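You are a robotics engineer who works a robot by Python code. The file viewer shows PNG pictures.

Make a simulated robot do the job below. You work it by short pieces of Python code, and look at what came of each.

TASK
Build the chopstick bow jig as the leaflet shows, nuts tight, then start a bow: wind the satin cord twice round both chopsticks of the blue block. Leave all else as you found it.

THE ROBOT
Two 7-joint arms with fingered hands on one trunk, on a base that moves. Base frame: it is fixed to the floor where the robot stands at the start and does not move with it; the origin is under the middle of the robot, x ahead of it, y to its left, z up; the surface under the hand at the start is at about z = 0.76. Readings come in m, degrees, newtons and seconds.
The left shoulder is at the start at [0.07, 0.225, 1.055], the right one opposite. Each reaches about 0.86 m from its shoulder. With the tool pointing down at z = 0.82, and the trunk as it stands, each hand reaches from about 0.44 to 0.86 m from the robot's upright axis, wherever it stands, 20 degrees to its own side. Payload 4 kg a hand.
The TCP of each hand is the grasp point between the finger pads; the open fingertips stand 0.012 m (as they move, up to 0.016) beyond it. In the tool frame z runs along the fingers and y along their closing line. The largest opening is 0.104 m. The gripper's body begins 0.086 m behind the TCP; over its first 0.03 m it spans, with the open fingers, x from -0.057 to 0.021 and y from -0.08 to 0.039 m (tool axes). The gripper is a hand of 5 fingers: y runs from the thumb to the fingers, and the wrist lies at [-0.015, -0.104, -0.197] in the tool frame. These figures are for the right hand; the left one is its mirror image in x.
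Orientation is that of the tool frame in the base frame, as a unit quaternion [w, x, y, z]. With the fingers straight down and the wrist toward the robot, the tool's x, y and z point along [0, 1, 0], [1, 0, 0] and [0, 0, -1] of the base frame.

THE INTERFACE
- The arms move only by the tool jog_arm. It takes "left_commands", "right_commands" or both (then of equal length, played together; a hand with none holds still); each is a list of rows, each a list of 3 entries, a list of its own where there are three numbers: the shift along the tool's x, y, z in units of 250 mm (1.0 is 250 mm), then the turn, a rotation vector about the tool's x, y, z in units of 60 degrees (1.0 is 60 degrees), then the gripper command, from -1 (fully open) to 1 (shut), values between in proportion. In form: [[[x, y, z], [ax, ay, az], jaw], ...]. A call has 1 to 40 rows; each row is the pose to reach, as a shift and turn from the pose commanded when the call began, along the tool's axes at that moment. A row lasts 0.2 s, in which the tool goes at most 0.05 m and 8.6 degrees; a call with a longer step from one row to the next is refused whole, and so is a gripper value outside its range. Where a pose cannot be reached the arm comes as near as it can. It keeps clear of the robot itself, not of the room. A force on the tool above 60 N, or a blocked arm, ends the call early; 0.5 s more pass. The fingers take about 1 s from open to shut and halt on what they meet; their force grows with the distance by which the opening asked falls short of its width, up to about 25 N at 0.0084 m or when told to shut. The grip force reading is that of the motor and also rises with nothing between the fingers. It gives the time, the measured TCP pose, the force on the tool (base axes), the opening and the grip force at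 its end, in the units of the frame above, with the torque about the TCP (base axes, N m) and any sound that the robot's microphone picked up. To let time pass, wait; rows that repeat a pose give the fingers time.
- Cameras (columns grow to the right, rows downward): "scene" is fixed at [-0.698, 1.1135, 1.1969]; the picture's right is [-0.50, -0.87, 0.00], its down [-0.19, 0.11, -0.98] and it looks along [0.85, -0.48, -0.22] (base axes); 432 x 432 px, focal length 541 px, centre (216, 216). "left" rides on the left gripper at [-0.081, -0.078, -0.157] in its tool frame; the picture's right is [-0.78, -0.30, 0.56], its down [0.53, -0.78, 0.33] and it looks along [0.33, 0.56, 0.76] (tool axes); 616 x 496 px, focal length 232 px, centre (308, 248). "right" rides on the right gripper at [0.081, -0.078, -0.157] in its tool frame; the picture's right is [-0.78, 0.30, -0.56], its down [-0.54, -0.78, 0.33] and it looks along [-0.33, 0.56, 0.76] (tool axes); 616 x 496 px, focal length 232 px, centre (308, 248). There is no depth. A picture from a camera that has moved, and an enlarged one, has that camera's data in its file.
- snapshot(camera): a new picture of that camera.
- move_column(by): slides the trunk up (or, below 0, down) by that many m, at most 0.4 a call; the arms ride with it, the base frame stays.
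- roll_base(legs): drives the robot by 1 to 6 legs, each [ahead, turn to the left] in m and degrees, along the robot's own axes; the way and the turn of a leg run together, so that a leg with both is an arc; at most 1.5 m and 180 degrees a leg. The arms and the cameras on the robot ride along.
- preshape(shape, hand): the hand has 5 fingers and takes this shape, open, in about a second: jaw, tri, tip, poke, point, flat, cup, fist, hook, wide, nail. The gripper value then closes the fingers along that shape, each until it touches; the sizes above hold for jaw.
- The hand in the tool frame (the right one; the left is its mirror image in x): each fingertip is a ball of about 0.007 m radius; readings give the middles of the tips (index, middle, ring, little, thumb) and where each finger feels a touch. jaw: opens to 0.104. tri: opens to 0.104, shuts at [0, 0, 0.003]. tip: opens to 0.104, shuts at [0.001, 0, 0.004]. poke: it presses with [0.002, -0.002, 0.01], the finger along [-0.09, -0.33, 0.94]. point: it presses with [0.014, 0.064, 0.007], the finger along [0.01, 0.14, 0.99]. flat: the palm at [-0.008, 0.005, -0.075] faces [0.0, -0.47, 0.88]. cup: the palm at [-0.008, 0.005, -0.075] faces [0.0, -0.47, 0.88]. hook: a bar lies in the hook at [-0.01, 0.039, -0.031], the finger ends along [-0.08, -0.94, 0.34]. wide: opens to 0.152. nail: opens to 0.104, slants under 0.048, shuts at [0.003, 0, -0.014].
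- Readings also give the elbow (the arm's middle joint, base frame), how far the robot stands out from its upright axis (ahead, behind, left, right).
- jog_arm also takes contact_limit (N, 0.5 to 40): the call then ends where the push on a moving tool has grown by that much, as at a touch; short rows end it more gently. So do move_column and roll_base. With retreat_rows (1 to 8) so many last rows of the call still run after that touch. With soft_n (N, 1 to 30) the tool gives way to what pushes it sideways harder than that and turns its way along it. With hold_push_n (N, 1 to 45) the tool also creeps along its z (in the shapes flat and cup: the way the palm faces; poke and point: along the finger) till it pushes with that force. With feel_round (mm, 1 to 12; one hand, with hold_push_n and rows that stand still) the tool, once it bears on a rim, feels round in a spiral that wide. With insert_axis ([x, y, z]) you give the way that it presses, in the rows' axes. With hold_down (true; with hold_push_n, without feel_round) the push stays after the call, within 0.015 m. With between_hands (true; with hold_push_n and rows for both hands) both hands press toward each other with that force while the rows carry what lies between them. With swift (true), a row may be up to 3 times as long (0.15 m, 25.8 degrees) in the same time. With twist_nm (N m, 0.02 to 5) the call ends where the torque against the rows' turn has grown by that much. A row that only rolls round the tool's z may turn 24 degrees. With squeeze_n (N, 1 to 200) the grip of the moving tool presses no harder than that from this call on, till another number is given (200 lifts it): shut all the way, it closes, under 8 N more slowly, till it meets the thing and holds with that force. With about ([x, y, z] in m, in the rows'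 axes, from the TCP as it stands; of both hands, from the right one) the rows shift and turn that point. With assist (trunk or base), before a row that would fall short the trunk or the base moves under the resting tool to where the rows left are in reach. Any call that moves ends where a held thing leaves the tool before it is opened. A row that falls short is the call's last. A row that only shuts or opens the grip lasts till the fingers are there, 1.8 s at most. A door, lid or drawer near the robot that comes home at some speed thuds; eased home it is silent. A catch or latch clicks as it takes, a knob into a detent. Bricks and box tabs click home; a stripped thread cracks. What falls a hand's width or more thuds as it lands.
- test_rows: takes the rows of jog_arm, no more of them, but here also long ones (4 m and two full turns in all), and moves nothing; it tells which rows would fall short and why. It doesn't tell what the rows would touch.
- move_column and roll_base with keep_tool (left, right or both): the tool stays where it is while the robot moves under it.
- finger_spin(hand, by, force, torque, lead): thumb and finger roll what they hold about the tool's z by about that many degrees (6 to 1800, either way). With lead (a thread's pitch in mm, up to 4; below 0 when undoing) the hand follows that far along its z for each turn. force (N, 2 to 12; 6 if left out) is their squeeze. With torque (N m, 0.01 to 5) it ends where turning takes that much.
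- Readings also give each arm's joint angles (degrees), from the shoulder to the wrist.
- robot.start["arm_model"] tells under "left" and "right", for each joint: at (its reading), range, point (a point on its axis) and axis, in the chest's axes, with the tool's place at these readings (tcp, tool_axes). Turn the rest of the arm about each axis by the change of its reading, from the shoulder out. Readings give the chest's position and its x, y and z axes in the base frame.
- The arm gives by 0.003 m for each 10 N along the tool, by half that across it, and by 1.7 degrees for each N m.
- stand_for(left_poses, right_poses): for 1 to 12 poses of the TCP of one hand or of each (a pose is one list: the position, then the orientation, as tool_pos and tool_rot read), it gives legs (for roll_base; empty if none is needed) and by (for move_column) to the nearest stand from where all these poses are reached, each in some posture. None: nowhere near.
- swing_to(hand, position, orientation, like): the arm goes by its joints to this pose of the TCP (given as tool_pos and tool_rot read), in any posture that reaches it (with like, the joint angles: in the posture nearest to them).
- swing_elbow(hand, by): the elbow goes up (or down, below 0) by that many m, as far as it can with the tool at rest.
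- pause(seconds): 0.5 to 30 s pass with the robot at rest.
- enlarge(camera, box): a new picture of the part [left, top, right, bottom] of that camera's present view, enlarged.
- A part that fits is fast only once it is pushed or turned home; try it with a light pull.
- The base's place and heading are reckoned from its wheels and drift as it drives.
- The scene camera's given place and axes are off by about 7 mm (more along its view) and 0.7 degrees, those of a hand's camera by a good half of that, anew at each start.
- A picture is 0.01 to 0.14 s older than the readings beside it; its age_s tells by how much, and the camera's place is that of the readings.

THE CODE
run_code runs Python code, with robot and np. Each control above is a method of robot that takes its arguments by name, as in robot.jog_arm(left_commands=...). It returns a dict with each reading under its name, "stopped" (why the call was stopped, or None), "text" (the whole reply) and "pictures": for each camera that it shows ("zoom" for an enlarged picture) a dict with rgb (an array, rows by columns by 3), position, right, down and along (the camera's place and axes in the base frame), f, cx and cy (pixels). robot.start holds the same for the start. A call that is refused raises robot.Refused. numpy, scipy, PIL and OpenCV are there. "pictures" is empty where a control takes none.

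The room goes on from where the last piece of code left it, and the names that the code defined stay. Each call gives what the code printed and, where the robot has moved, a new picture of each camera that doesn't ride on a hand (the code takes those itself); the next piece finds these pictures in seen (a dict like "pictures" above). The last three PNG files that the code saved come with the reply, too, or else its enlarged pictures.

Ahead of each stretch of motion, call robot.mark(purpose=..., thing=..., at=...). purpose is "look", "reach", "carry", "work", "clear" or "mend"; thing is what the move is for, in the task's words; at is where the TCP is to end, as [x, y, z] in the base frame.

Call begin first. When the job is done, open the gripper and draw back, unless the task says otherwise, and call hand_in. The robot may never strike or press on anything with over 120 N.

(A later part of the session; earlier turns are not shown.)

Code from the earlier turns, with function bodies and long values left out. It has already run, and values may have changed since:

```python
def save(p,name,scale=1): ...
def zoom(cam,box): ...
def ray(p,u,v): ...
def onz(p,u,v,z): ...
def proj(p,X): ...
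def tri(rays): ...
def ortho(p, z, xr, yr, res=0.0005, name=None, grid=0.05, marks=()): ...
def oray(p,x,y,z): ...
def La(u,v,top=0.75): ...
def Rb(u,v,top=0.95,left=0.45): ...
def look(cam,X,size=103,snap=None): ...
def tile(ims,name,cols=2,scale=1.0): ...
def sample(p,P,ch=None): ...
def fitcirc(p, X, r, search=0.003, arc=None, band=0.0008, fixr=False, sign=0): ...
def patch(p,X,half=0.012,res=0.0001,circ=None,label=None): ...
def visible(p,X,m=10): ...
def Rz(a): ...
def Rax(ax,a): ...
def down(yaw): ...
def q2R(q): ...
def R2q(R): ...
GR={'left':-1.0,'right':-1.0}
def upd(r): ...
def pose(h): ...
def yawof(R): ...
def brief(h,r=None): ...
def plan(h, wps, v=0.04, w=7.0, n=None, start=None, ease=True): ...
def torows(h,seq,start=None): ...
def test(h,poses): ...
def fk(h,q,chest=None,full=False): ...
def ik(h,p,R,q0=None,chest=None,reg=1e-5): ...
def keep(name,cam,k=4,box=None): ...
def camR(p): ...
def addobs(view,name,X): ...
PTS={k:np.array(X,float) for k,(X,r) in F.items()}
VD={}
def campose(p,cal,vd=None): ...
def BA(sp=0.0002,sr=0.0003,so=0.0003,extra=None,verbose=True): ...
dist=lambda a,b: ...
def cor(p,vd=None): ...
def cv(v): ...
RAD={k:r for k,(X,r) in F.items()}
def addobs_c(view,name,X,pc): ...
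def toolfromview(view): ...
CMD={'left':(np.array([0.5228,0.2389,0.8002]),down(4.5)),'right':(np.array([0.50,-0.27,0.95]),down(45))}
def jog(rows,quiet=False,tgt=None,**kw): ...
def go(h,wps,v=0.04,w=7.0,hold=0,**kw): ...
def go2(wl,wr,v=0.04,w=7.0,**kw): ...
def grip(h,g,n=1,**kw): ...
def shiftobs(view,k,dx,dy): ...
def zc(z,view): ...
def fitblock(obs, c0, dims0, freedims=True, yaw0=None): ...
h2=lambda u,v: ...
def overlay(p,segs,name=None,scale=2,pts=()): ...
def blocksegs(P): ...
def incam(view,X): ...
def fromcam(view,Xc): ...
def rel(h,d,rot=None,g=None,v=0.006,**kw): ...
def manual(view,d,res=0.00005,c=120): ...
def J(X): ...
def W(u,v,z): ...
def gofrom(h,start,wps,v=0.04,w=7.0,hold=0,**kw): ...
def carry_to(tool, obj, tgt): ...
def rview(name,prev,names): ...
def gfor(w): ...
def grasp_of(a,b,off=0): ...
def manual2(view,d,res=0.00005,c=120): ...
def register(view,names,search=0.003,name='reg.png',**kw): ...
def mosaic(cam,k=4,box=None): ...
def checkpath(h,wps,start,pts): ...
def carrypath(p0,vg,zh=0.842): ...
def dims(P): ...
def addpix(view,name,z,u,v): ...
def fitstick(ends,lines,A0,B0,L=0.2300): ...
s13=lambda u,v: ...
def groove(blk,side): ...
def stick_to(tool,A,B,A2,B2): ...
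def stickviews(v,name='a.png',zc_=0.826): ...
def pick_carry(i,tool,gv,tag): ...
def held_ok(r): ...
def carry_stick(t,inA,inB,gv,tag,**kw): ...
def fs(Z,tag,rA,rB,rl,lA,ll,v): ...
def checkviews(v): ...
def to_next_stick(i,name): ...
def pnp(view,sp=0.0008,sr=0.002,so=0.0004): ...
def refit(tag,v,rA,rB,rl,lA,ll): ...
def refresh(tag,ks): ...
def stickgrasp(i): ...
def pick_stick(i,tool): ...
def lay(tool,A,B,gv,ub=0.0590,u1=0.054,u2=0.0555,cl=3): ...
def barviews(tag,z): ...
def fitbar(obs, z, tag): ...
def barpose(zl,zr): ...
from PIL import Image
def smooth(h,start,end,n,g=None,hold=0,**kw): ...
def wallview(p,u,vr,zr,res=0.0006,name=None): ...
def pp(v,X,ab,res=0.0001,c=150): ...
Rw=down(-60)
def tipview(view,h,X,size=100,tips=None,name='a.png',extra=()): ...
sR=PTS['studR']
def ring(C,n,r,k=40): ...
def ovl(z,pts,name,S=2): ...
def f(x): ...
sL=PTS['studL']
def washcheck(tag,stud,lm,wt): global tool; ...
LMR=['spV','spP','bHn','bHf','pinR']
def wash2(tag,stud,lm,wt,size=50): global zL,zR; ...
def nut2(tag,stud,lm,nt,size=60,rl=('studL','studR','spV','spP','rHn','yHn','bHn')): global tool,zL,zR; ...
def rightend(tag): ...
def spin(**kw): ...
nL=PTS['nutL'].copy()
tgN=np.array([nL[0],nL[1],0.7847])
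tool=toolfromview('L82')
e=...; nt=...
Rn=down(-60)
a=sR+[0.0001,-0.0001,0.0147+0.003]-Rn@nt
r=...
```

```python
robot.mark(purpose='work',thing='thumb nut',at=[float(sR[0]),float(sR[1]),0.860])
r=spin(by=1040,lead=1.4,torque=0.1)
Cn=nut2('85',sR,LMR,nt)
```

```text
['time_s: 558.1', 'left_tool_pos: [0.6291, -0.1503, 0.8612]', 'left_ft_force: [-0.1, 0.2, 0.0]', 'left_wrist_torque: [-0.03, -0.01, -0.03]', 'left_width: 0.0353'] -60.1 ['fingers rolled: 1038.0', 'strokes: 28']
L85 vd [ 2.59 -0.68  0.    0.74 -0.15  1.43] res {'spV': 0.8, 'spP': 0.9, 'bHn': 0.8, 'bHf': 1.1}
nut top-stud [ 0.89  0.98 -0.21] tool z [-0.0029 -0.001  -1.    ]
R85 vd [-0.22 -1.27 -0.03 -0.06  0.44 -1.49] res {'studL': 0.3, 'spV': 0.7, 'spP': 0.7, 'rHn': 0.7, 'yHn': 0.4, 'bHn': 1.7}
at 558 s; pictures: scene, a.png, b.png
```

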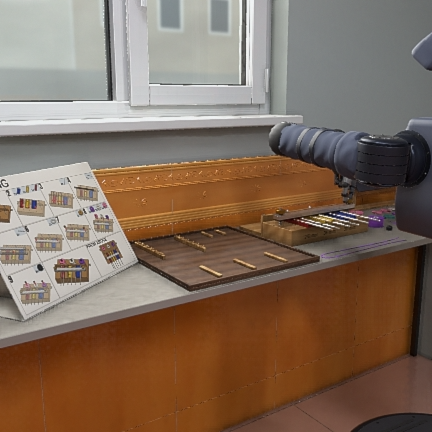

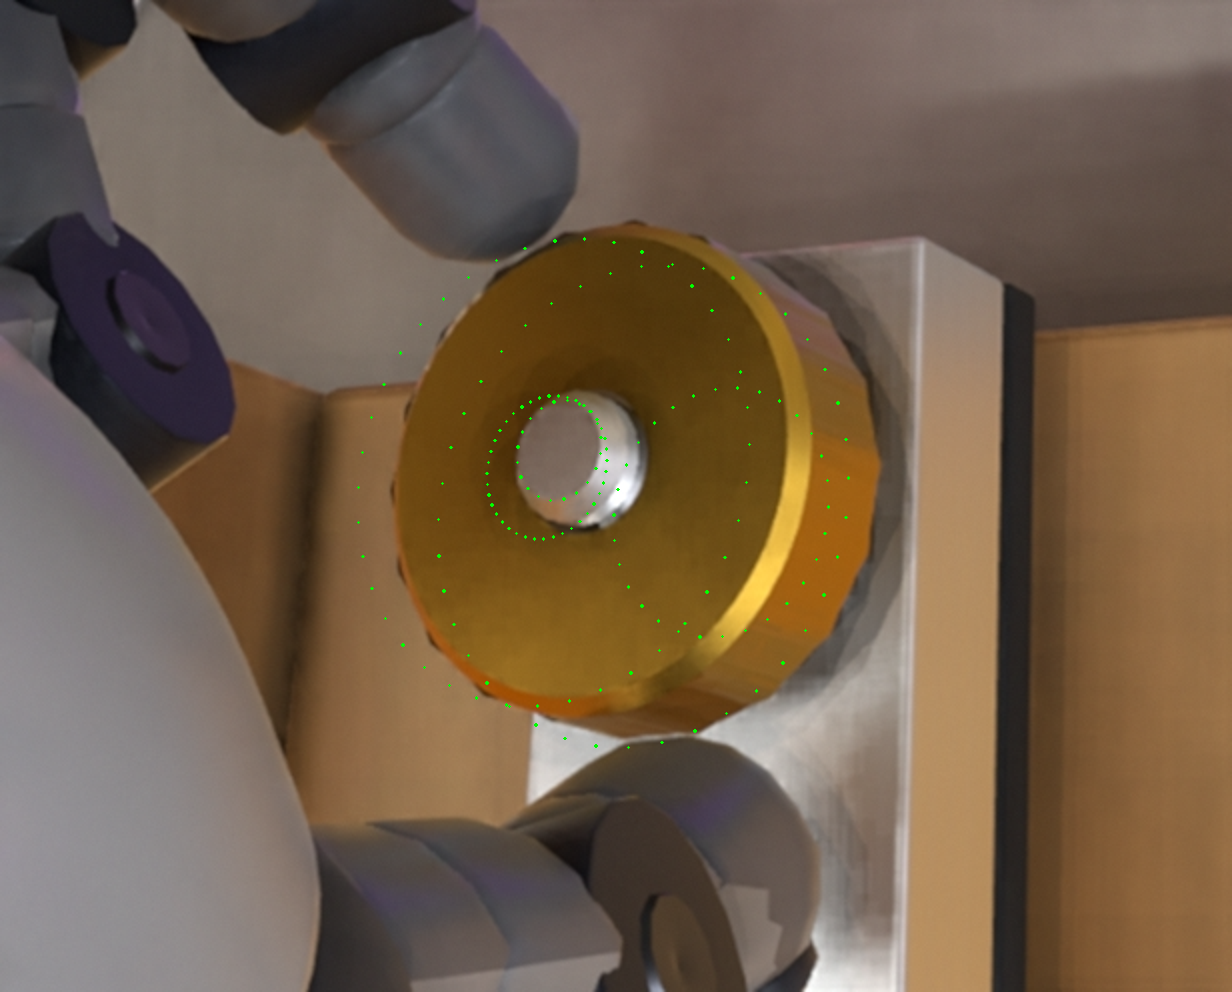

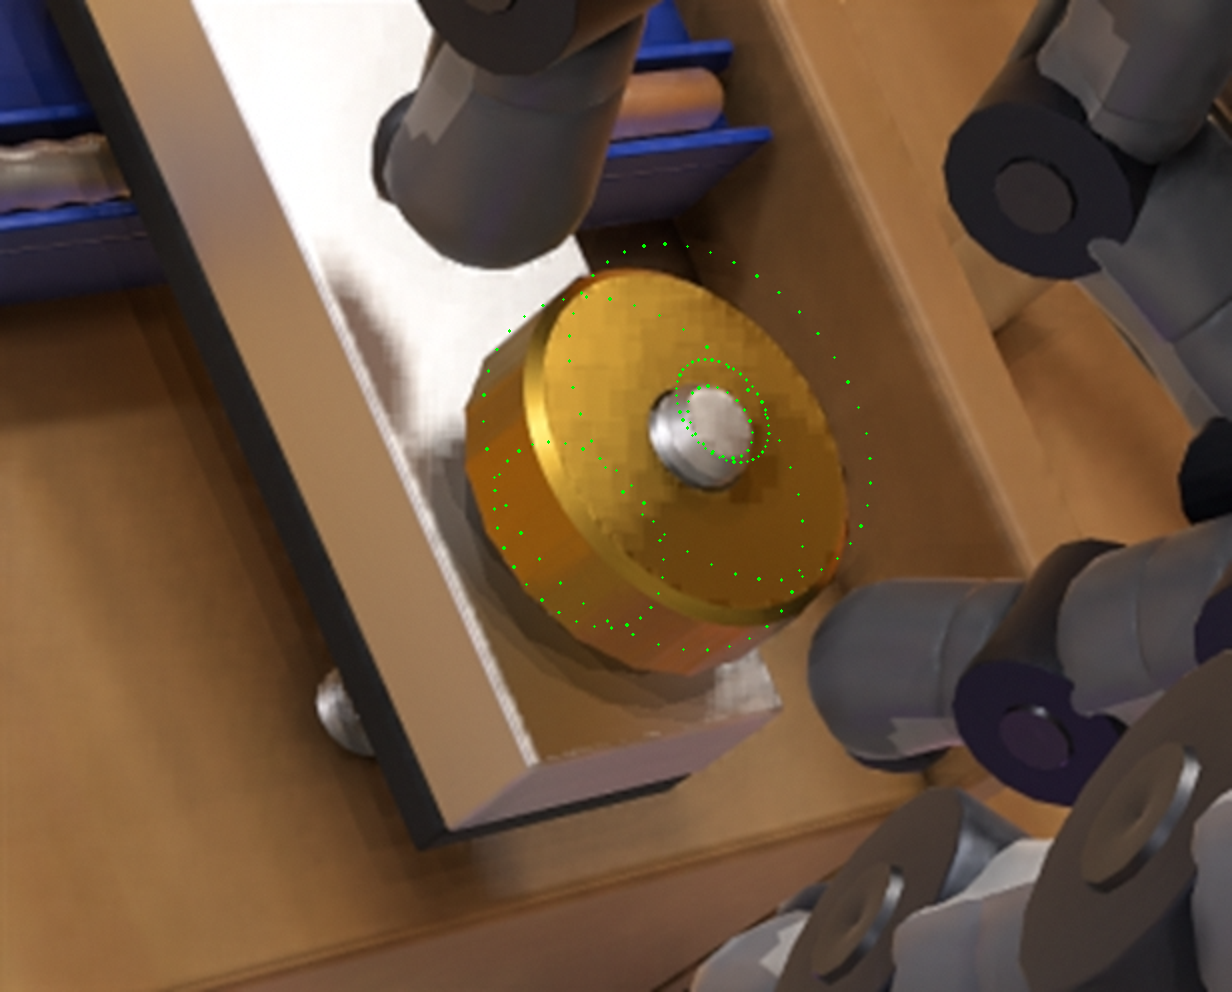

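```python
def nutz(tag,stud,name=None):
    z=zc(look('right',stud-[0,0,0.01],60),'R'+tag); D=ring(np.zeros(3),[0,0,1],1,90); best=[]
    for zz in np.arange(0.855,0.868,0.00005):
        C=np.array([stud[0],stud[1],zz])
        best.append((np.sqrt(np.linalg.norm(sample(z,C+D*0.0143)-sample(z,C+D*0.0137),axis=-1)).mean(),zz))
    zz=max(best)[1]
    im=ovl(z,np.vstack([ring(np.array([stud[0],stud[1],zz]),[0,0,1],0.014),ring(stud,[0,0,1],0.003,20)]),name); return zz,im
a=np.array([sR[0],sR[1],0.8648-0.0032-0.001])
r=gofrom('left',tool,[(a,Rn,None,0.002)])
r=spin(by=720,lead=1.4,torque=0.1)
Cn=nut2('86',sR,LMR,nt)
zr,i1=nutz('86',sR); zl,i2=nutz('86',sL); print(zr,zl); tile([i1.resize((616,496)),i2.resize((616,496))],'c.png',2)
```

```text
t=559.0 left: pos [ 0.6278 -0.1547  0.8607] yaw -59.62 z [ 0.0054 -0.0047 -1.    ] F [0.5, 1.0, 0.2] T [0.01, 0.01, -0.02] w 0.0358 g 0.1 stop None
    left joints allow a turn about the tool's z of: [60.0, -90.0]
    meas-cmd mm [-0.8 -2.7  2.1] deg [-0.3  -0.26  0.32]
['time_s: 604.8', 'left_tool_pos: [0.6302, -0.1526, 0.8581]', 'left_ft_force: [0.2, -0.4, -0.4]', 'left_wrist_torque: [-0.05, 0.04, 0.0]', 'left_width: 0.0463'] -39.3 ['fingers rolled: 361.0', 'strokes: 10', 'stopped: the twist at the wrist rose to the torque asked for']
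L86 vd [ 2.64  1.52 -0.11 -2.76  2.37 -9.18] res {'spV': 0.5, 'spP': 0.5, 'bHn': 5.1, 'bHf': 28.1}
L86 vd [ 2.18  0.61  0.52  1.38  1.39 -7.94] res {'spV': 0.4, 'spP': 1.1, 'bHn': 0.5}
nut top-stud [ 0.74 -1.33 -3.63] tool z [ 0.0025 -0.0007 -1.    ]
R86 vd [-0.27 -1.21 -0.   -0.13  0.46 -1.49] res {'studL': 0.5, 'spV': 0.7, 'spP': 0.6, 'rHn': 0.7, 'yHn': 0.3, 'bHn': 1.9}
0.8601499999999994 0.8608999999999993
at 605 s; pictures: scene, a.png, b.png, c.png
```

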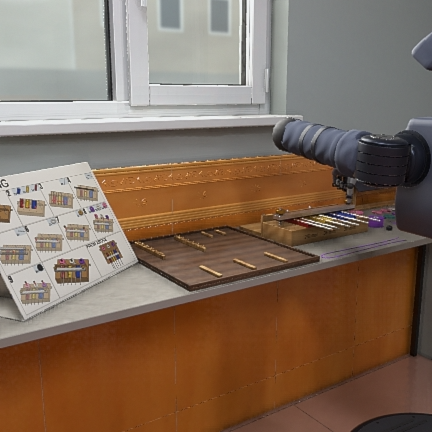

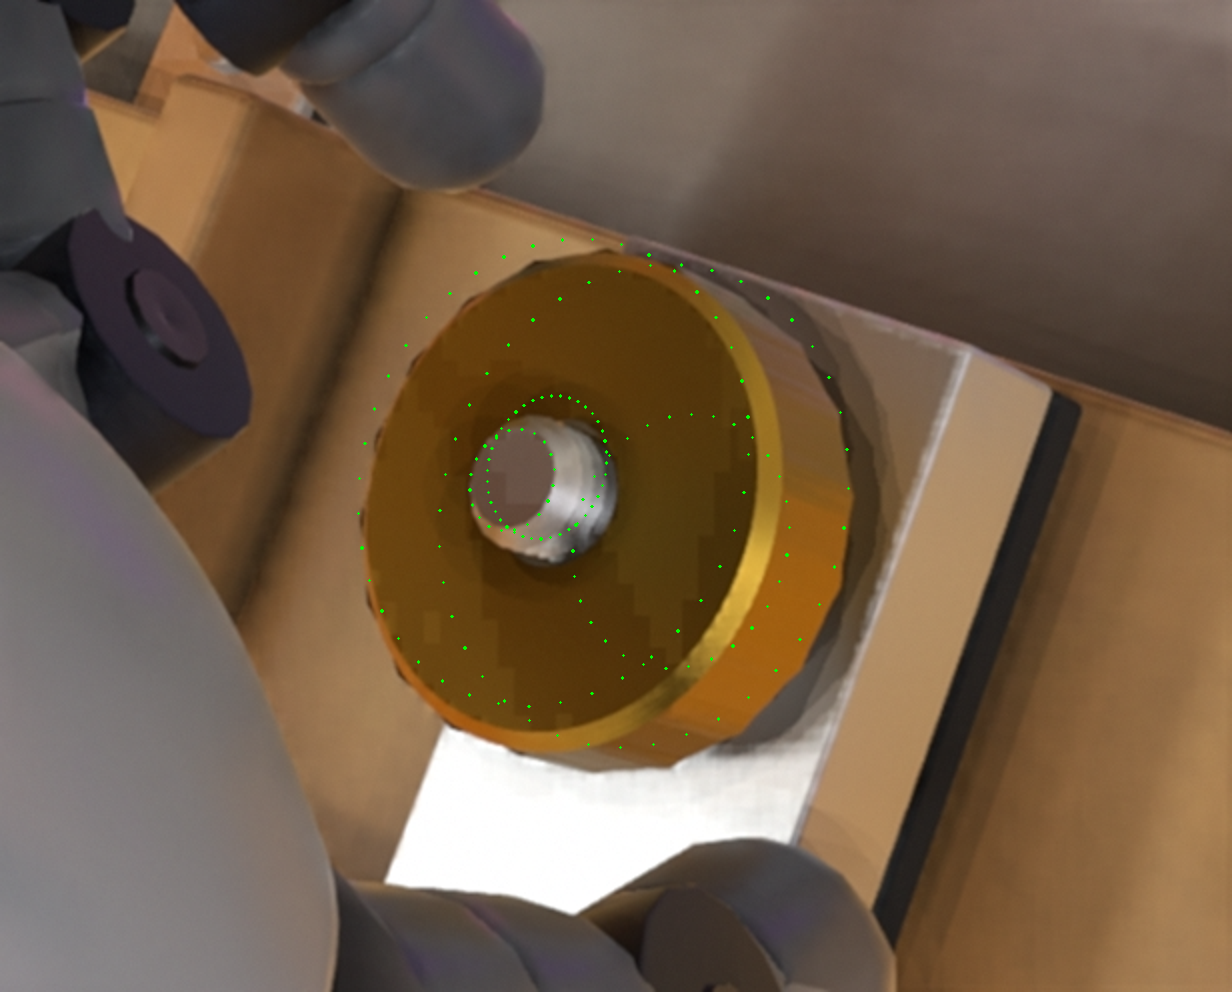

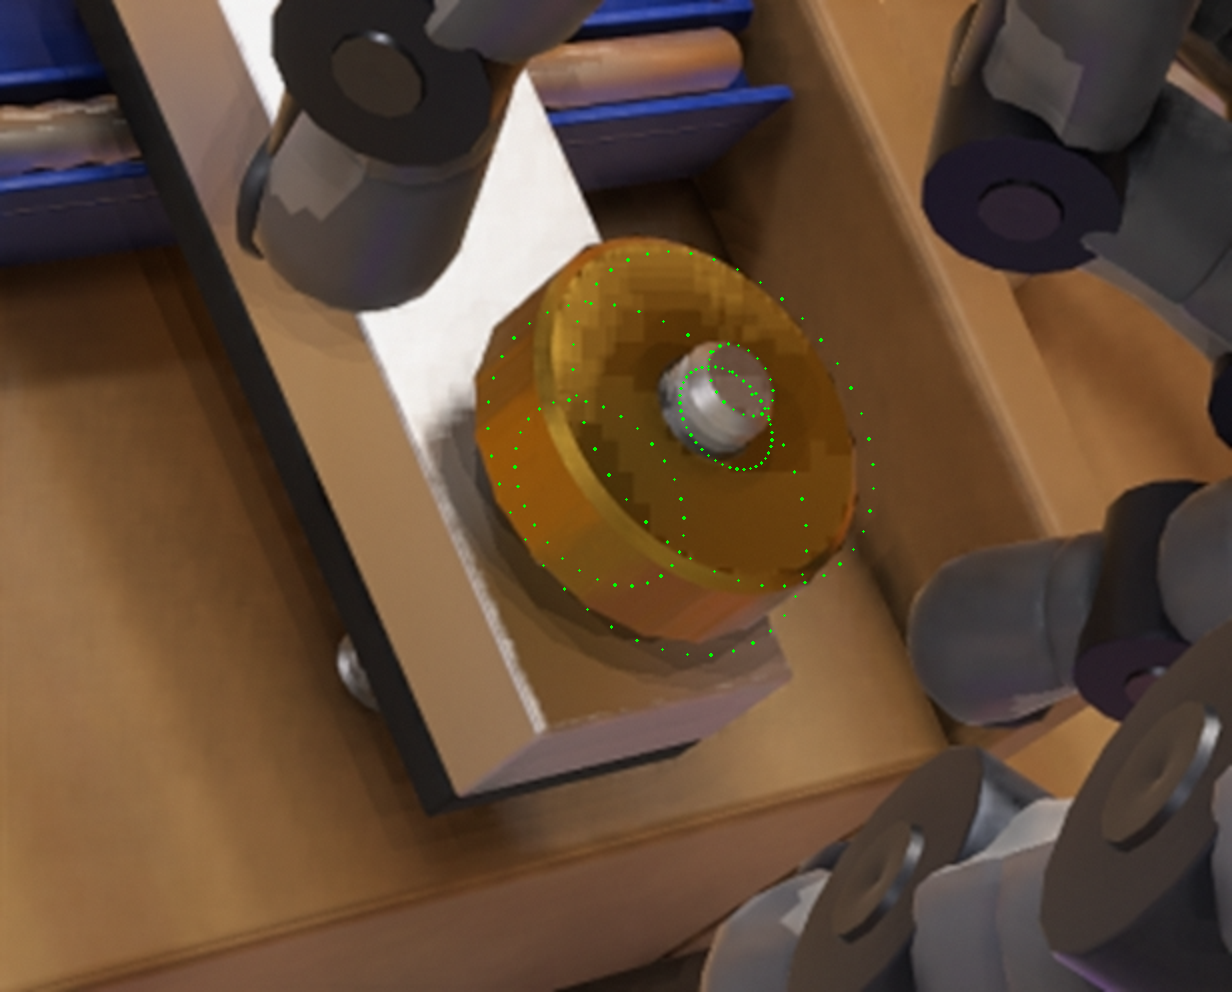

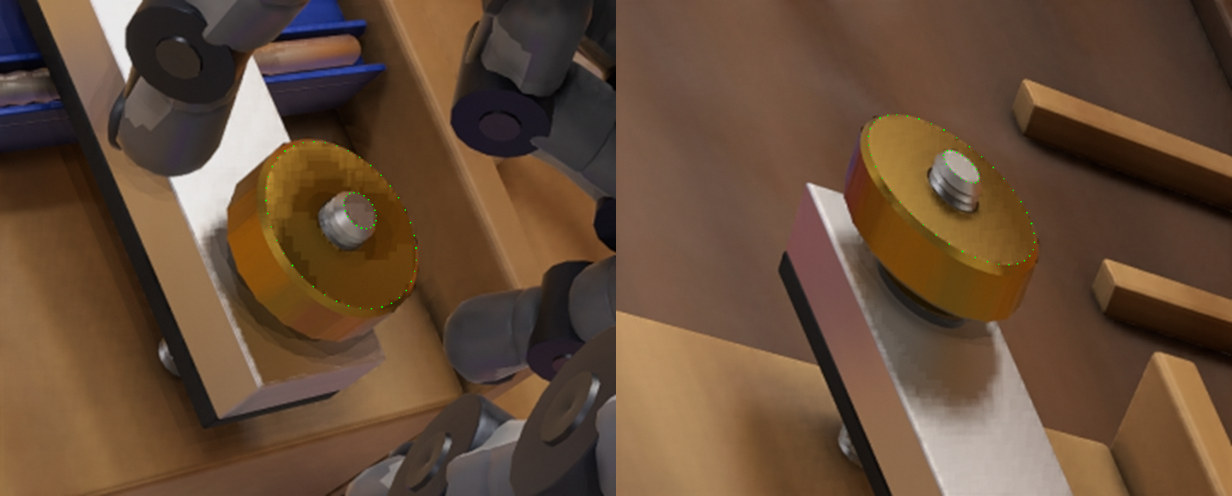

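```python
a=np.array([sR[0],sR[1],0.8593]); Rn=down(yawof(tool[1]))
r=gofrom('left',tool,[(a,Rn,gfor(0.036),0.002)])
r=grip('left',1.0,n=1,squeeze_n=22)
def twist(deg,nm,step=4):
    y0=yawof(pose('left')[1]); n=int(np.ceil(abs(deg)/step))
    rows=[[[0,0,0],[0,0,deg*(i+1)/n/60],1.0] for i in range(n)]
    r=jog({'left':rows},twist_nm=nm); CMD['left']=pose('left')
    print('turned',round(y0-yawof(pose('left')[1]),1),'torque',r['left_wrist_torque']); return r
z0=look('right',sR-[0,0,0.01],60)
r=twist(72,0.25)
z1=look('right',sR-[0,0,0.01],60)
tile([Image.fromarray(z0['rgb']),Image.fromarray(z1['rgb'])],'a.png',2)
```

```text
t=605.4 left: pos [ 0.6288 -0.1524  0.8585] yaw -39.43 z [ 0.0035 -0.0028 -1.    ] F [0.7, 0.2, -0.4] T [-0.02, -0.02, 0.03] w 0.0369 g 0.1 stop None
    left joints allow a turn about the tool's z of: [80.0, -70.0]
    meas-cmd mm [-1.2 -0.6  0.9] deg [ 0.07 -0.1  -0.1 ]
t=607.4 left: pos [ 0.6292 -0.1521  0.858 ] yaw -39.18 z [ 0.0035 -0.0028 -1.    ] F [2.6, 1.0, 0.6] T [-0.01, -0.03, 0.01] w 0.0231 g 21.6 stop None
    left_mean force: [0.84, 0.08, 0.18] | left_touch: [[-0.002, 0.0136, 0.0042], -, -, -, [-0.0013, -0.0149, 0.0017]] | right_mean force: [0.0, 0.11, 0.33] | left joints allow a turn about the tool's z of: [80.0, -70.0]
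    meas-cmd mm [-0.8 -0.3  0.4] deg [ 0.07 -0.1   0.15]
t=610.0 left: pos [ 0.6312 -0.1526  0.8585] yaw -66.80 z [ 0.0126 -0.0117 -0.9999] F [0.9, -0.2, 0.2] T [0.03, -0.01, 0.23] w 0.0219 g 21.8 stop stopped in row 8 (left hand): the torque grew by the amount asked; the commanded pose is now the measured one
    left_touch: [[-0.0017, 0.0144, 0.004], -, -, -, [-0.0046, -0.0147, 0.0027]] | left joints allow a turn about the tool's z of: [60.0, -100.0] | stopped in row 8 (left hand): the torque grew by the amount asked; the commanded pose is now the measured one
    meas-cmd mm [0. 0. 0.] deg [0. 0. 0.]
turned 27.6 torque [0.03, -0.01, 0.23]
at 610 s; pictures: scene, a.png
```

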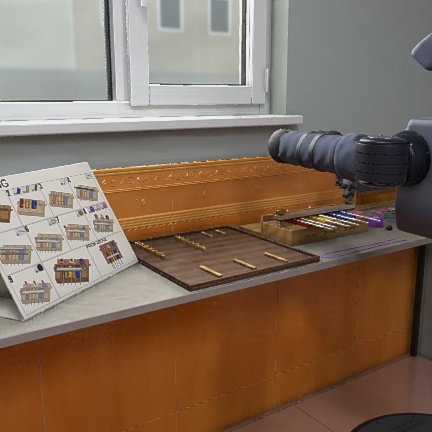

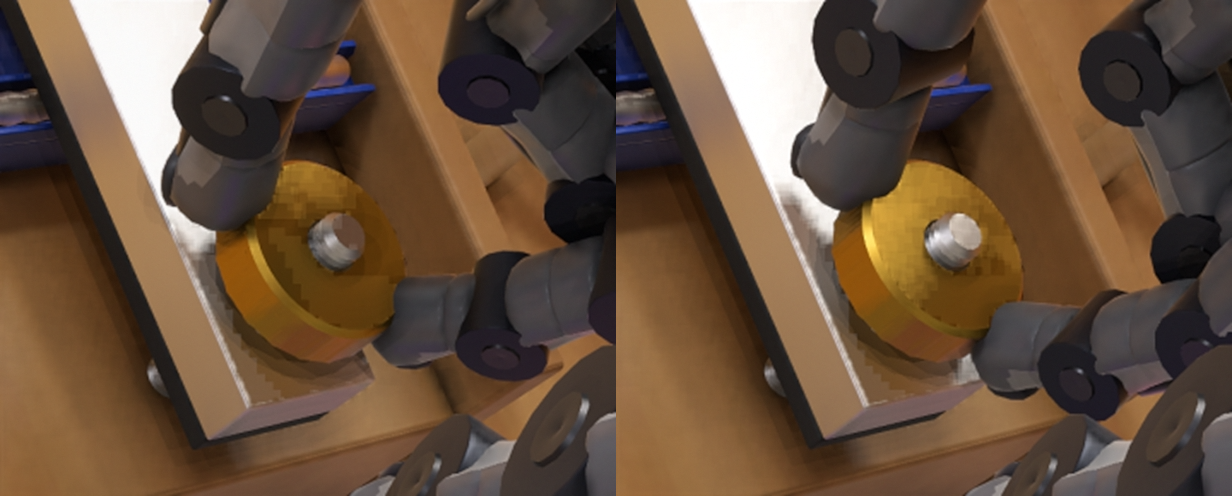

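```python
def protr(pc,stud,name=None,arc=None):
    C,rr,e=fitcirc(pc,stud,0.003,search=0.001,band=0.0002)
    best=[]
    th=np.linspace(0,2*np.pi,120,endpoint=False); D=np.stack([np.cos(th),np.sin(th),0*th],-1)
    for zz in np.arange(-0.0065,-0.002,0.00002):
        c=C+[0,0,zz]; best.append((max(np.sqrt(np.linalg.norm(sample(pc,c+D*(r0+0.00015))-sample(pc,c+D*(r0-0.00015)),axis=-1)).mean() for r0 in(0.0139,0.014,0.0141)),zz))
    zz=max(best)[1]
    im=patch(pc,C+[0,0,zz],0.019,0.00006,circ=[0.014],label=f'{zz*1000:.2f} r{rr*1000:.2f}')
    return zz,im
ims=[]
for v,s_ in(('L80',sL),('L86',sR),('R80',sL),('R86',sL),('R86',sR),('L79',sL)):
    zz,im=protr(cv(v),s_); print(v,round(zz*1000,2)); ims.append(im)
tile(ims,'a.png',3)
```

```text
L80 -4.08
L86 -4.48
R80 -3.98
R86 -3.92
R86 -4.38
L79 -5.7
at 610 s; pictures: a.png
```

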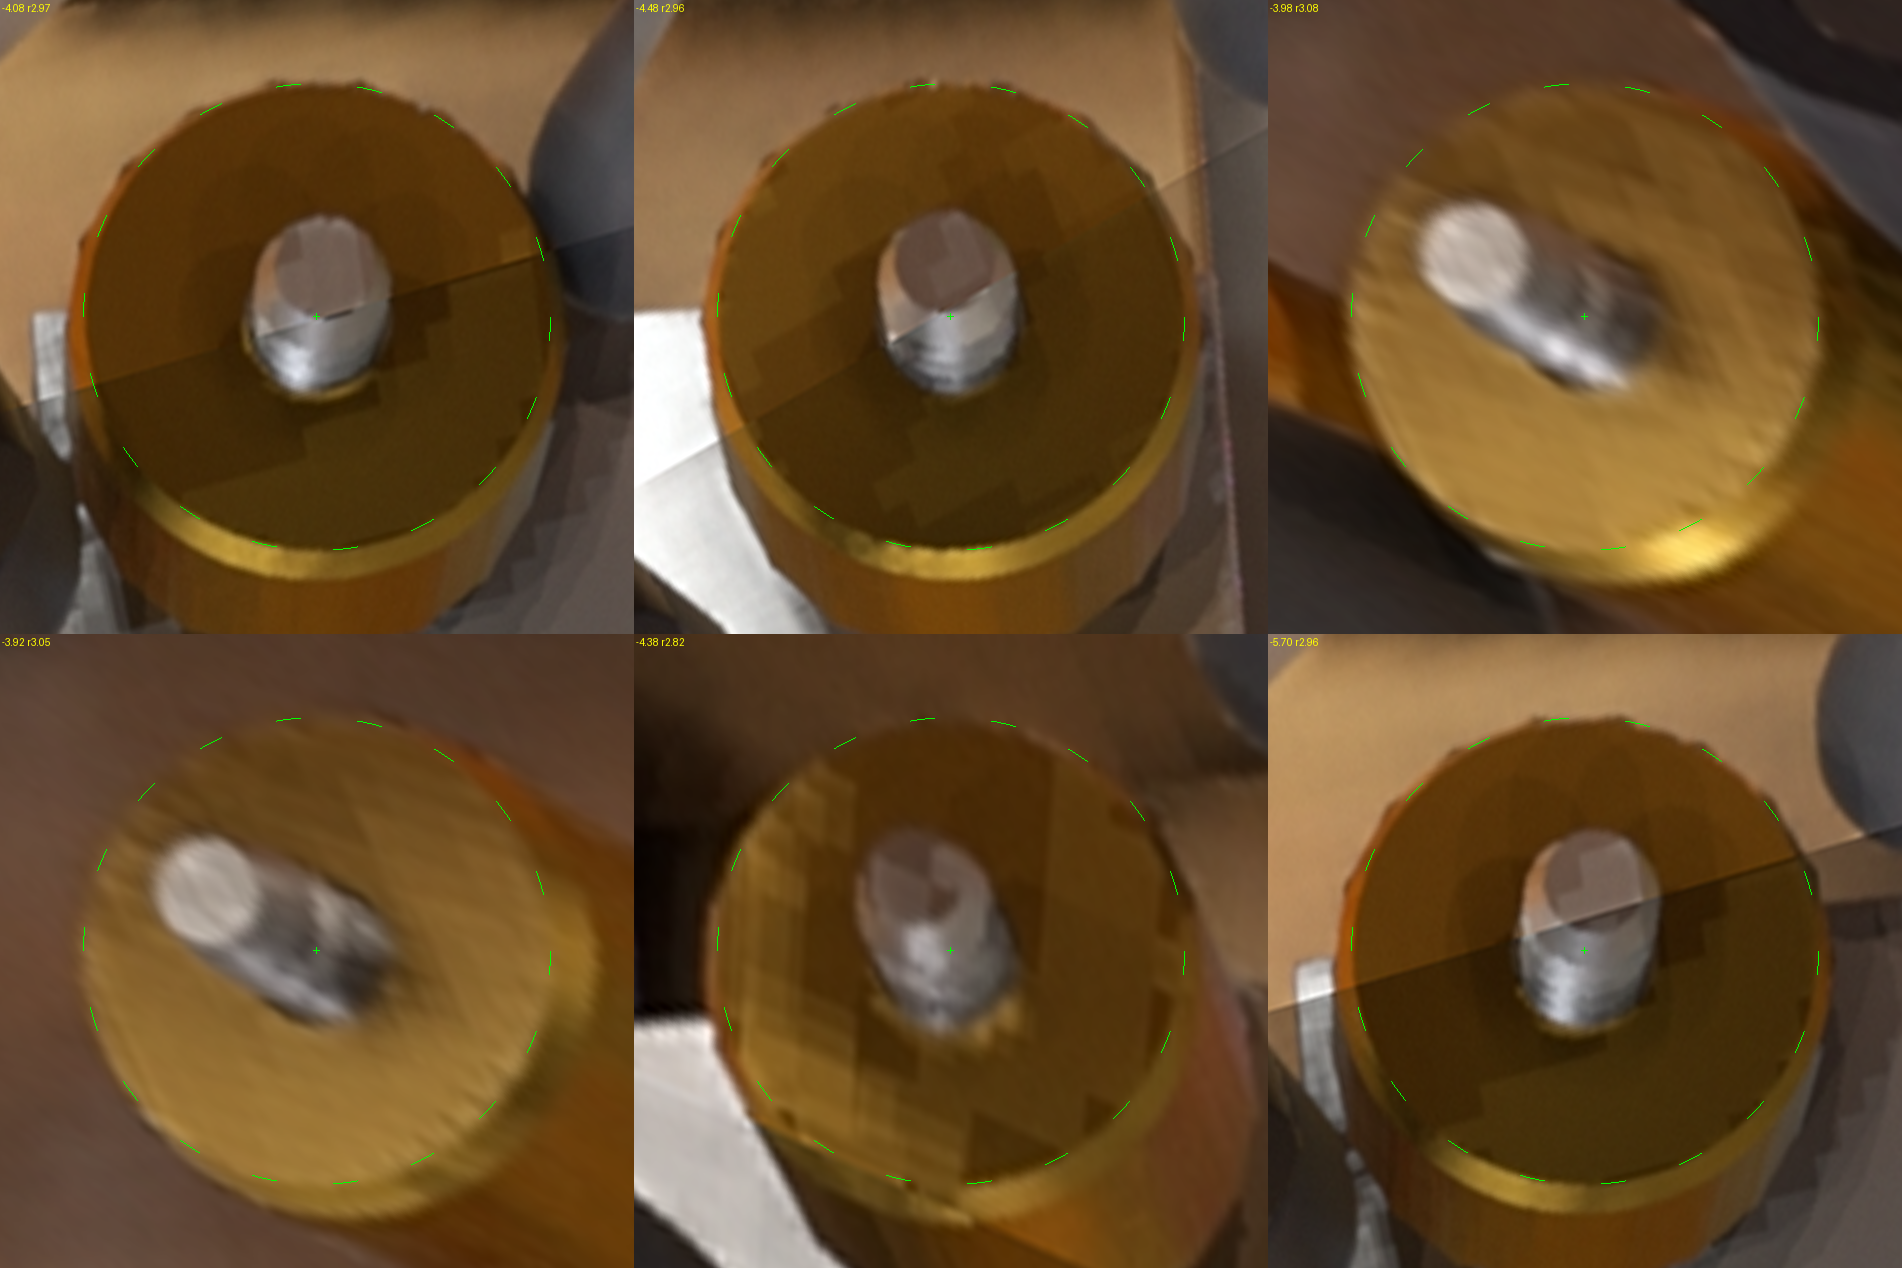

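```python
keep('L87','left'); register('L87',LMR,name=None,sp=0.0015); tool=toolfromview('L87')
robot.mark(purpose='clear',thing='thumb nut',at=[float(a) for a in tool[0]+[0,0,0.03]])
r=grip('left',gfor(0.042),n=1)
keep('L87','left'); register('L87',LMR,name=None,sp=0.0015); tool=toolfromview('L87')
print('right protrusion',protr(cv('L87'),sR)[0])
a=np.array([sL[0],sL[1],0.8595]); Rn=down(10)
robot.mark(purpose='reach',thing='thumb nut',at=[float(x) for x in a])
r=gofrom('left',tool,[(tool[0]+[0,0,0.026],None,None,0.012),(W(0,-0.07,0.895),down(-45),None,0.035),(W(0,0.10,0.895),down(0),None,0.035),(a+[0,0,0.022],Rn,None,0.016)])
keep('L88','left'); register('L88',['rHn','yHn','bHn','bHf','yHf','rHf','pinL','pinM','studL'],name='b.png',sp=0.0015)
tool=toolfromview('L88'); print(tool[0],pose('left')[0],yawof(tool[1]),tool[1][:,2],'err',a-tool[0])
z=tipview('L88','left',tool[0]-[0,0,0.012],120,extra=ring(sL-[0,0,0.004],[0,0,1],0.014))
```

```text
L87 vd [ 1.49  0.27  0.51  0.69 -0.32 -0.17] res {'spV': 0.6, 'spP': 0.5, 'bHn': 0.5, 'bHf': 0.7}
t=611.5 left: pos [ 0.6308 -0.1525  0.859 ] yaw -67.27 z [ 0.0122 -0.0098 -0.9999] F [0.7, -0.1, 0.4] T [0.01, 0.04, 0.01] w 0.0436 g 0.0 stop None
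    left_mean force: [0.19, 0.29, -0.5] | right_mean force: [-0.08, -0.09, -0.12] | left joints allow a turn about the tool's z of: [60.0, -100.0]
    meas-cmd mm [-0.4  0.1  0.5] deg [ 0.12  0.02 -0.47]
L87 vd [ 1.08 -0.5   1.29 -1.12  0.37 -0.13] res {'spV': 0.8, 'spP': 0.5, 'bHn': 0.5, 'bHf': 0.5}
right protrusion -0.0045199999999999945
t=615.1 left: pos [0.6068 0.1417 0.8808] yaw 10.14 z [ 0.0018 -0.0041 -1.    ] F [-0.7, 0.0, -0.2] T [0.02, 0.03, 0.02] w 0.0436 g 0.0 stop None
    left joints allow a turn about the tool's z of: [230.0, -120.0]
    meas-cmd mm [ 1.8 -0.   2.1] deg [-0.05  0.03 -0.36]
L88 vd [ 0.87 -0.46 -0.33  0.76 -2.76 -3.55] res {'rHn': 0.2, 'yHn': 0.6, 'bHf': 0.9, 'yHf': 0.7, 'pinL': 6.3, 'studL': 1.3}
L88 vd [ 1.27 -0.37 -0.12  0.16 -0.67 -2.63] res {'rHn': 1.0, 'yHn': 0.3, 'bHf': 0.3, 'yHf': 0.1, 'studL': 0.3}
[0.6088 0.1408 0.8821] [0.6068 0.1417 0.8808] 9.923852758980393 [ 0.001  -0.0026 -1.    ] err [-0.0011  0.001  -0.0226]
at 615 s; pictures: scene, b.png, a.png
```

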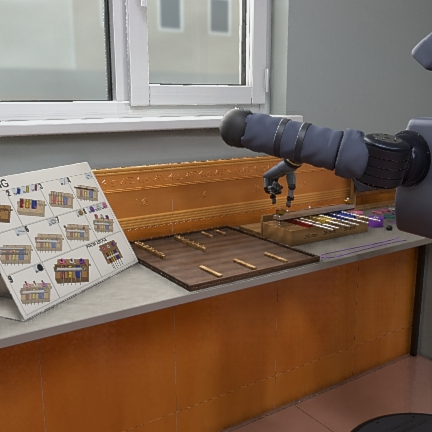

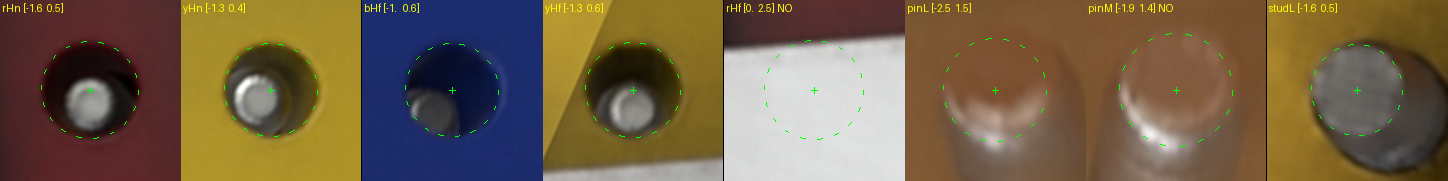

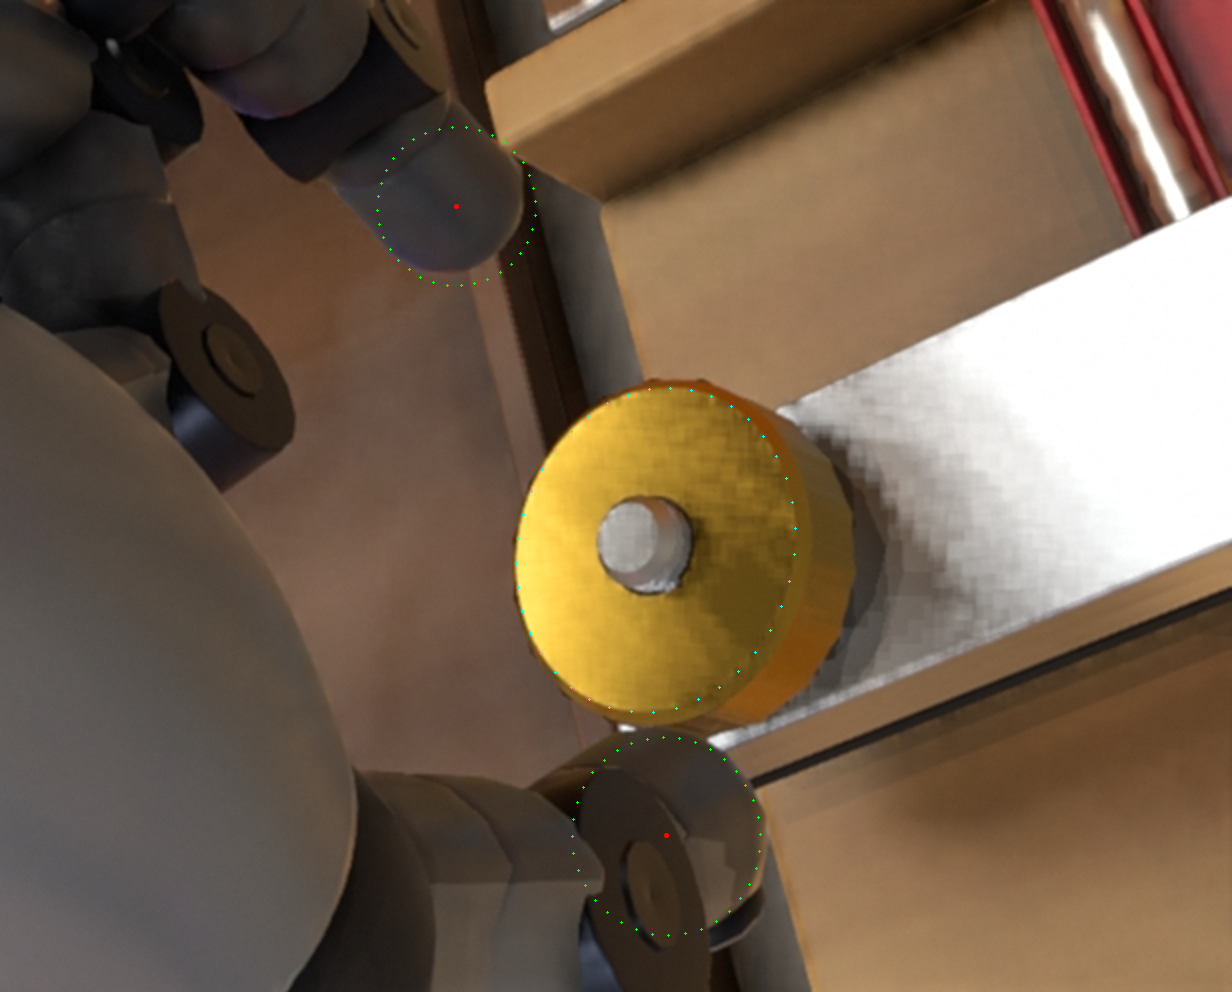

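```python
r=gofrom('left',tool,[(a+[0,0,0.008],Rn,None,0.006),(a,Rn,gfor(0.037),0.004)],contact_limit=3)
robot.mark(purpose='work',thing='thumb nut',at=[float(x) for x in a])
r=grip('left',1.0,n=1,squeeze_n=24)
r=twist(130,0.35,step=5)
keep('L89','left'); register('L89',['rHn','yHn','bHn','bHf','yHf','studL'],name=None,sp=0.0015); tool=toolfromview('L89')
zz,im=protr(cv('L89'),sL); print(zz); im.save('a.png')
```

```text
t=616.7 left: pos [0.6054 0.143  0.8573] yaw 9.98 z [ 0.0002 -0.0028 -1.    ] F [0.5, 1.1, -0.5] T [-0.04, 0.01, 0.04] w 0.038 g 0.1 stop None
    left joints allow a turn about the tool's z of: [230.0, -120.0]
    meas-cmd mm [1.5 0.3 1.2] deg [-0.12  0.06 -0.59]
t=618.2 left: pos [0.6042 0.1437 0.8571] yaw 10.14 z [-0.0059  0.0023 -1.    ] F [1.5, -0.2, 0.2] T [-0.01, -0.02, -0.01] w 0.021 g 24.0 stop None
    left_mean force: [0.77, 0.16, 0.23] | left_touch: [[0.0004, 0.0147, 0.0038], -, -, -, [-0.0002, -0.0149, 0.0029]] | right_mean force: [-0.05, -0.15, -0.18] | left joints allow a turn about the tool's z of: [230.0, -120.0]
    meas-cmd mm [0.3 1.  1. ] deg [ 0.17  0.42 -0.43]
t=627.9 left: pos [0.6049 0.1349 0.8653] yaw -114.02 z [ 0.0119 -0.0209 -0.9997] F [-3.5, -5.5, 3.2] T [-0.1, 0.06, 0.0] w 0.0107 g 24.1 stop stopped in row 26 (left hand): the held thing left the tool; the commanded pose is now the measured one
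    left joints allow a turn about the tool's z of: [110.0, -230.0] | stopped in row 26 (left hand): the held thing left the tool; the commanded pose is now the measured one
    meas-cmd mm [0. 0. 0.] deg [0. 0. 0.]
turned 124.2 torque [-0.1, 0.06, 0.0]
L89 vd [ 2.23  1.74 -0.22 -1.31 -0.84  0.9 ] res {'rHn': 1.0, 'yHn': 0.5, 'studL': 0.5}
-0.004299999999999994
at 628 s; pictures: scene, a.png
```

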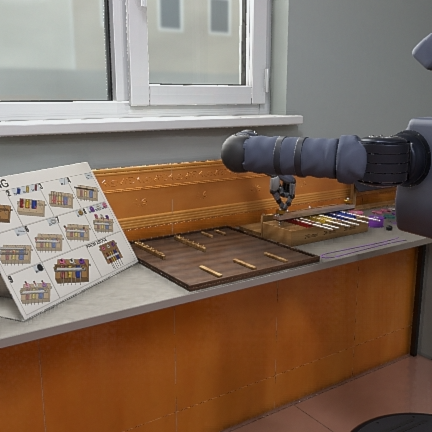

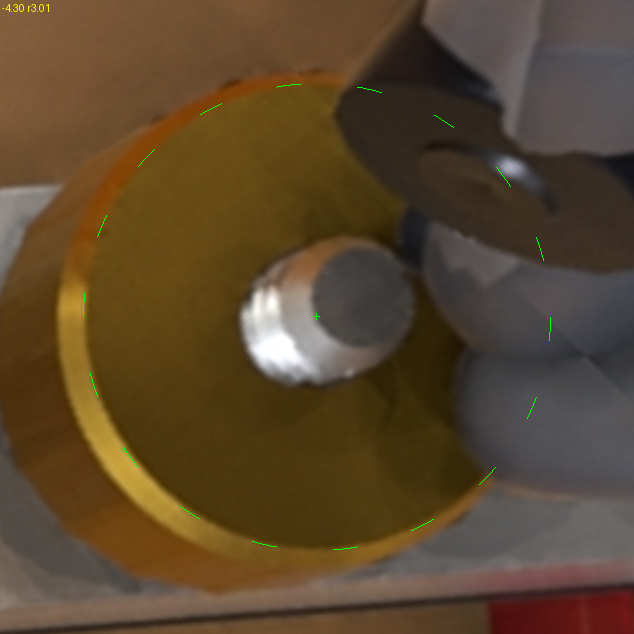

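```python
robot.mark(purpose='mend',thing='thumb nut',at=[float(x) for x in a])
r=gofrom('left',tool,[(tool[0]+[0,0,0.012],None,gfor(0.02),0.008),(np.array([sL[0],sL[1],0.888]),down(-35),gfor(0.05),0.02)])
r=upd(robot.preshape(shape='tri',hand='left')); GR['left']=-1; CMD['left']=pose('left')
keep('L90','left'); register('L90',['rHn','yHn','bHn','bHf','yHf','studL'],name=None,sp=0.0015); tool=toolfromview('L90')
print(tool[0],protr(cv('L90'),sL)[0])
Rn=down(-35); a=np.array([sL[0],sL[1],0.8590])
r=gofrom('left',tool,[(a+[0,0,0.024],Rn,gfor(0.07),0.003),(a+[0,0,0.012],Rn,gfor(0.044),0.005),(a,Rn,gfor(0.038),0.004)],contact_limit=3)
keep('L91','left'); register('L91',['rHn','yHn','bHn','bHf','yHf','studL'],name=None,sp=0.0015); tool=toolfromview('L91')
print(tool[1].T@(a-tool[0]),r['left_fingertips'])
z=tipview('L91','left',tool[0],110)
```

```text
t=632.3 left: pos [0.6071 0.1425 0.884 ] yaw -35.08 z [ 0.0026  0.0036 -1.    ] F [-0.5, -0.4, -0.2] T [0.01, -0.01, -0.02] w 0.0503 g 0.0 stop None
    left joints allow a turn about the tool's z of: [180.0, -170.0]
    meas-cmd mm [ 1.4  0.6 -2.6] deg [ 0.33 -0.15 -0.11]
L90 vd [ 0.64  0.13 -0.27  0.34  0.21  0.89] res {'rHn': 0.5, 'yHn': 0.4, 'bHn': 0.2, 'bHf': 0.4, 'yHf': 0.6, 'studL': 0.3}
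[0.6097 0.1434 0.8846] -0.0038599999999999928
t=645.0 left: pos [0.6052 0.1422 0.8569] yaw -34.56 z [-0.0009  0.0018 -1.    ] F [0.1, 0.0, 0.2] T [-0.01, -0.03, 0.0] w 0.0404 g 0.0 stop None
    left joints allow a turn about the tool's z of: [180.0, -150.0]
    meas-cmd mm [ 0.   1.5 -1.4] deg [0.1  0.15 0.43]
L91 vd [-0.51 -0.42 -0.61  0.17  0.43  1.99] res {'rHn': 0.7, 'yHn': 0.7, 'bHn': 0.3, 'bHf': 0.4, 'studL': 0.5}
[-0.0006  0.0012 -0.0005] [[-0.0083, 0.0259, 0.0041], [0.0095, 0.0274, 0.0028], [0.0252, -0.007, -0.0558], [0.0363, -0.0072, -0.0604], [-0.0004, -0.0267, 0.0026]]
at 645 s; pictures: scene, a.png
```

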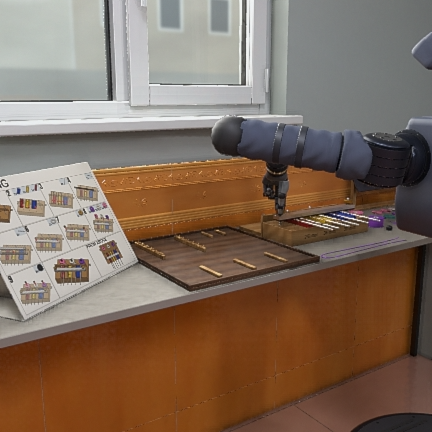

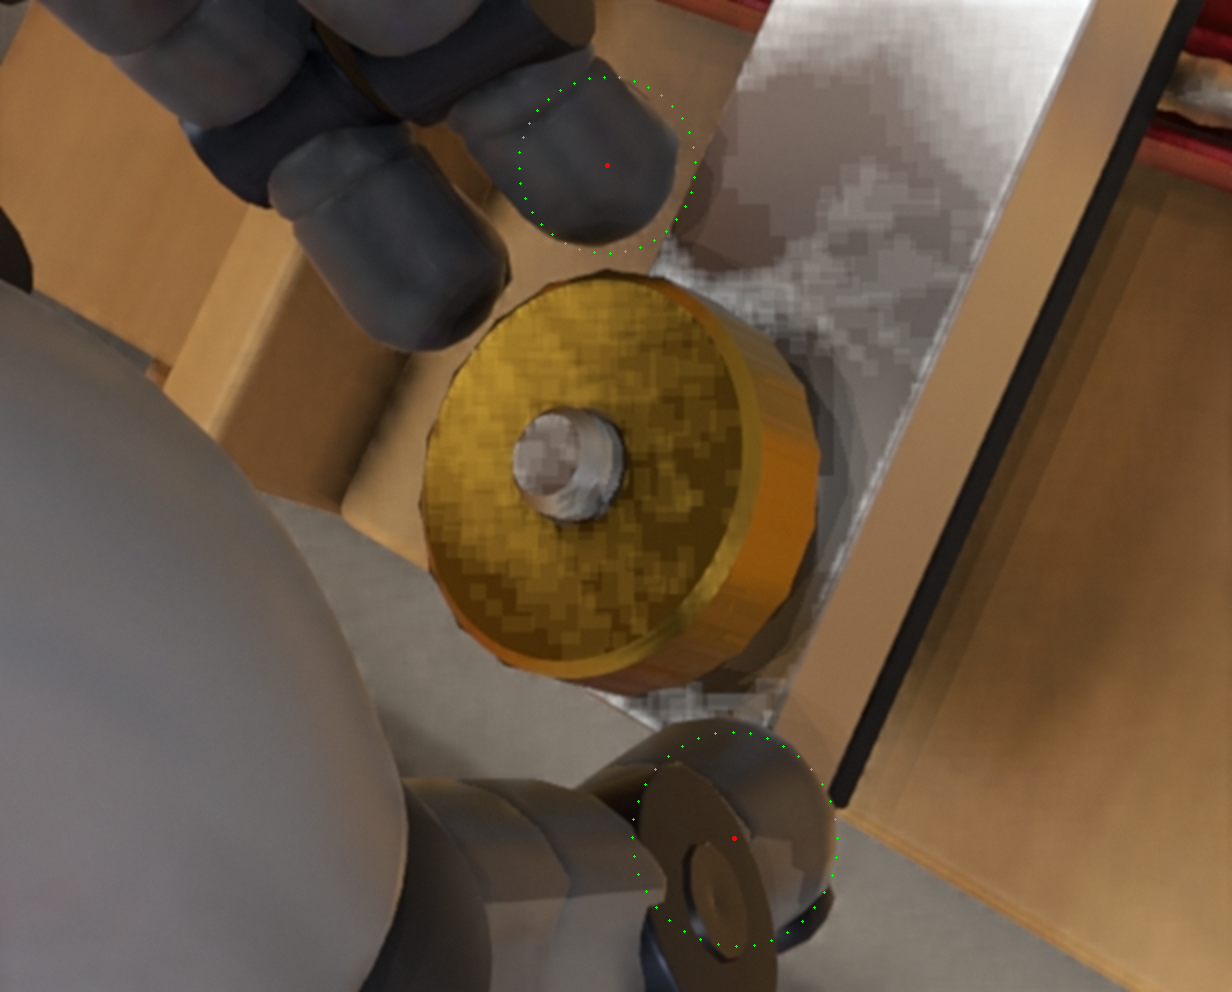

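```python
zz,im1=protr(cv('L91'),sL); print(zz)
keep('R91','right'); VD['R91']=np.zeros(6); register('R91',['studR','spV','spP','rHn','yHn','bHn'],name=None,sp=0.002,sr=0.002)
z2,im2=protr(cv('R91'),sL); z3,im3=protr(cv('R91'),sR); print(z2,z3); tile([im1,im2,im3],'b.png',3)
robot.mark(purpose='work',thing='thumb nut',at=[float(x) for x in a])
r=grip('left',1.0,n=1,squeeze_n=200)
def step(deg,n=3):
    rows=[[[0,0,0],[0,0,deg*(i+1)/n/60],1.0] for i in range(n)]
    r=jog({'left':rows},quiet=True)
    print(round(yawof(pose('left')[1]),1),'T',r['left_wrist_torque'],'F',r['left_ft_force'],'w',r['left_width'],r['left_grasp_force'],r.get('left_touch'),r['stopped']); return r
ims=[Image.fromarray(look('left',sL-[0,0,0.004],70)['rgb'])]
for i in range(2):
    r=step(15); ims.append(Image.fromarray(look('left',sL-[0,0,0.004],70)['rgb']))
    if r['left_wrist_torque'][2]>0.38 or r['stopped']: break
tile(ims,'a.png',3)
```

```text
-0.003979999999999993
R91 vd [ 0.67 -0.13  0.81 -0.05  0.16 -0.08] res {'studR': 0.3, 'spV': 0.5, 'spP': 0.5, 'rHn': 0.1, 'yHn': 0.5, 'bHn': 1.0}
-0.003979999999999993 -0.004419999999999994
t=646.7 left: pos [0.6053 0.1427 0.857 ] yaw -34.56 z [-0.0019  0.0035 -1.    ] F [1.2, 1.2, -0.9] T [0.01, 0.0, -0.04] w 0.0232 g 17.9 stop None
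    left_mean force: [-0.06, 0.29, 0.07] | left_touch: [[-0.0073, 0.0152, 0.0034], [0.0068, 0.0141, 0.004], -, -, [-0.0009, -0.0134, 0.0034]] | right_mean force: [-0.13, -0.15, -0.05] | left joints allow a turn about the tool's z of: [180.0, -150.0]
    meas-cmd mm [ 0.1  2.  -1.3] deg [0.2  0.21 0.43]
-49.6 T [-0.01, -0.01, 0.15] F [2.8, 3.3, -0.3] w 0.0216 25.2 [[-0.0071, 0.0149, 0.0037], [0.0072, 0.0132, 0.003], None, None, [-0.0031, -0.0129, 0.0021]] None
-64.1 T [0.03, -0.02, 0.36] F [3.3, 3.8, -0.1] w 0.0208 24.8 [[-0.0084, 0.0149, 0.0043], [0.0064, 0.0127, 0.0024], None, None, [-0.0053, -0.0126, 0.0023]] None
at 649 s; pictures: scene, b.png, a.png
```

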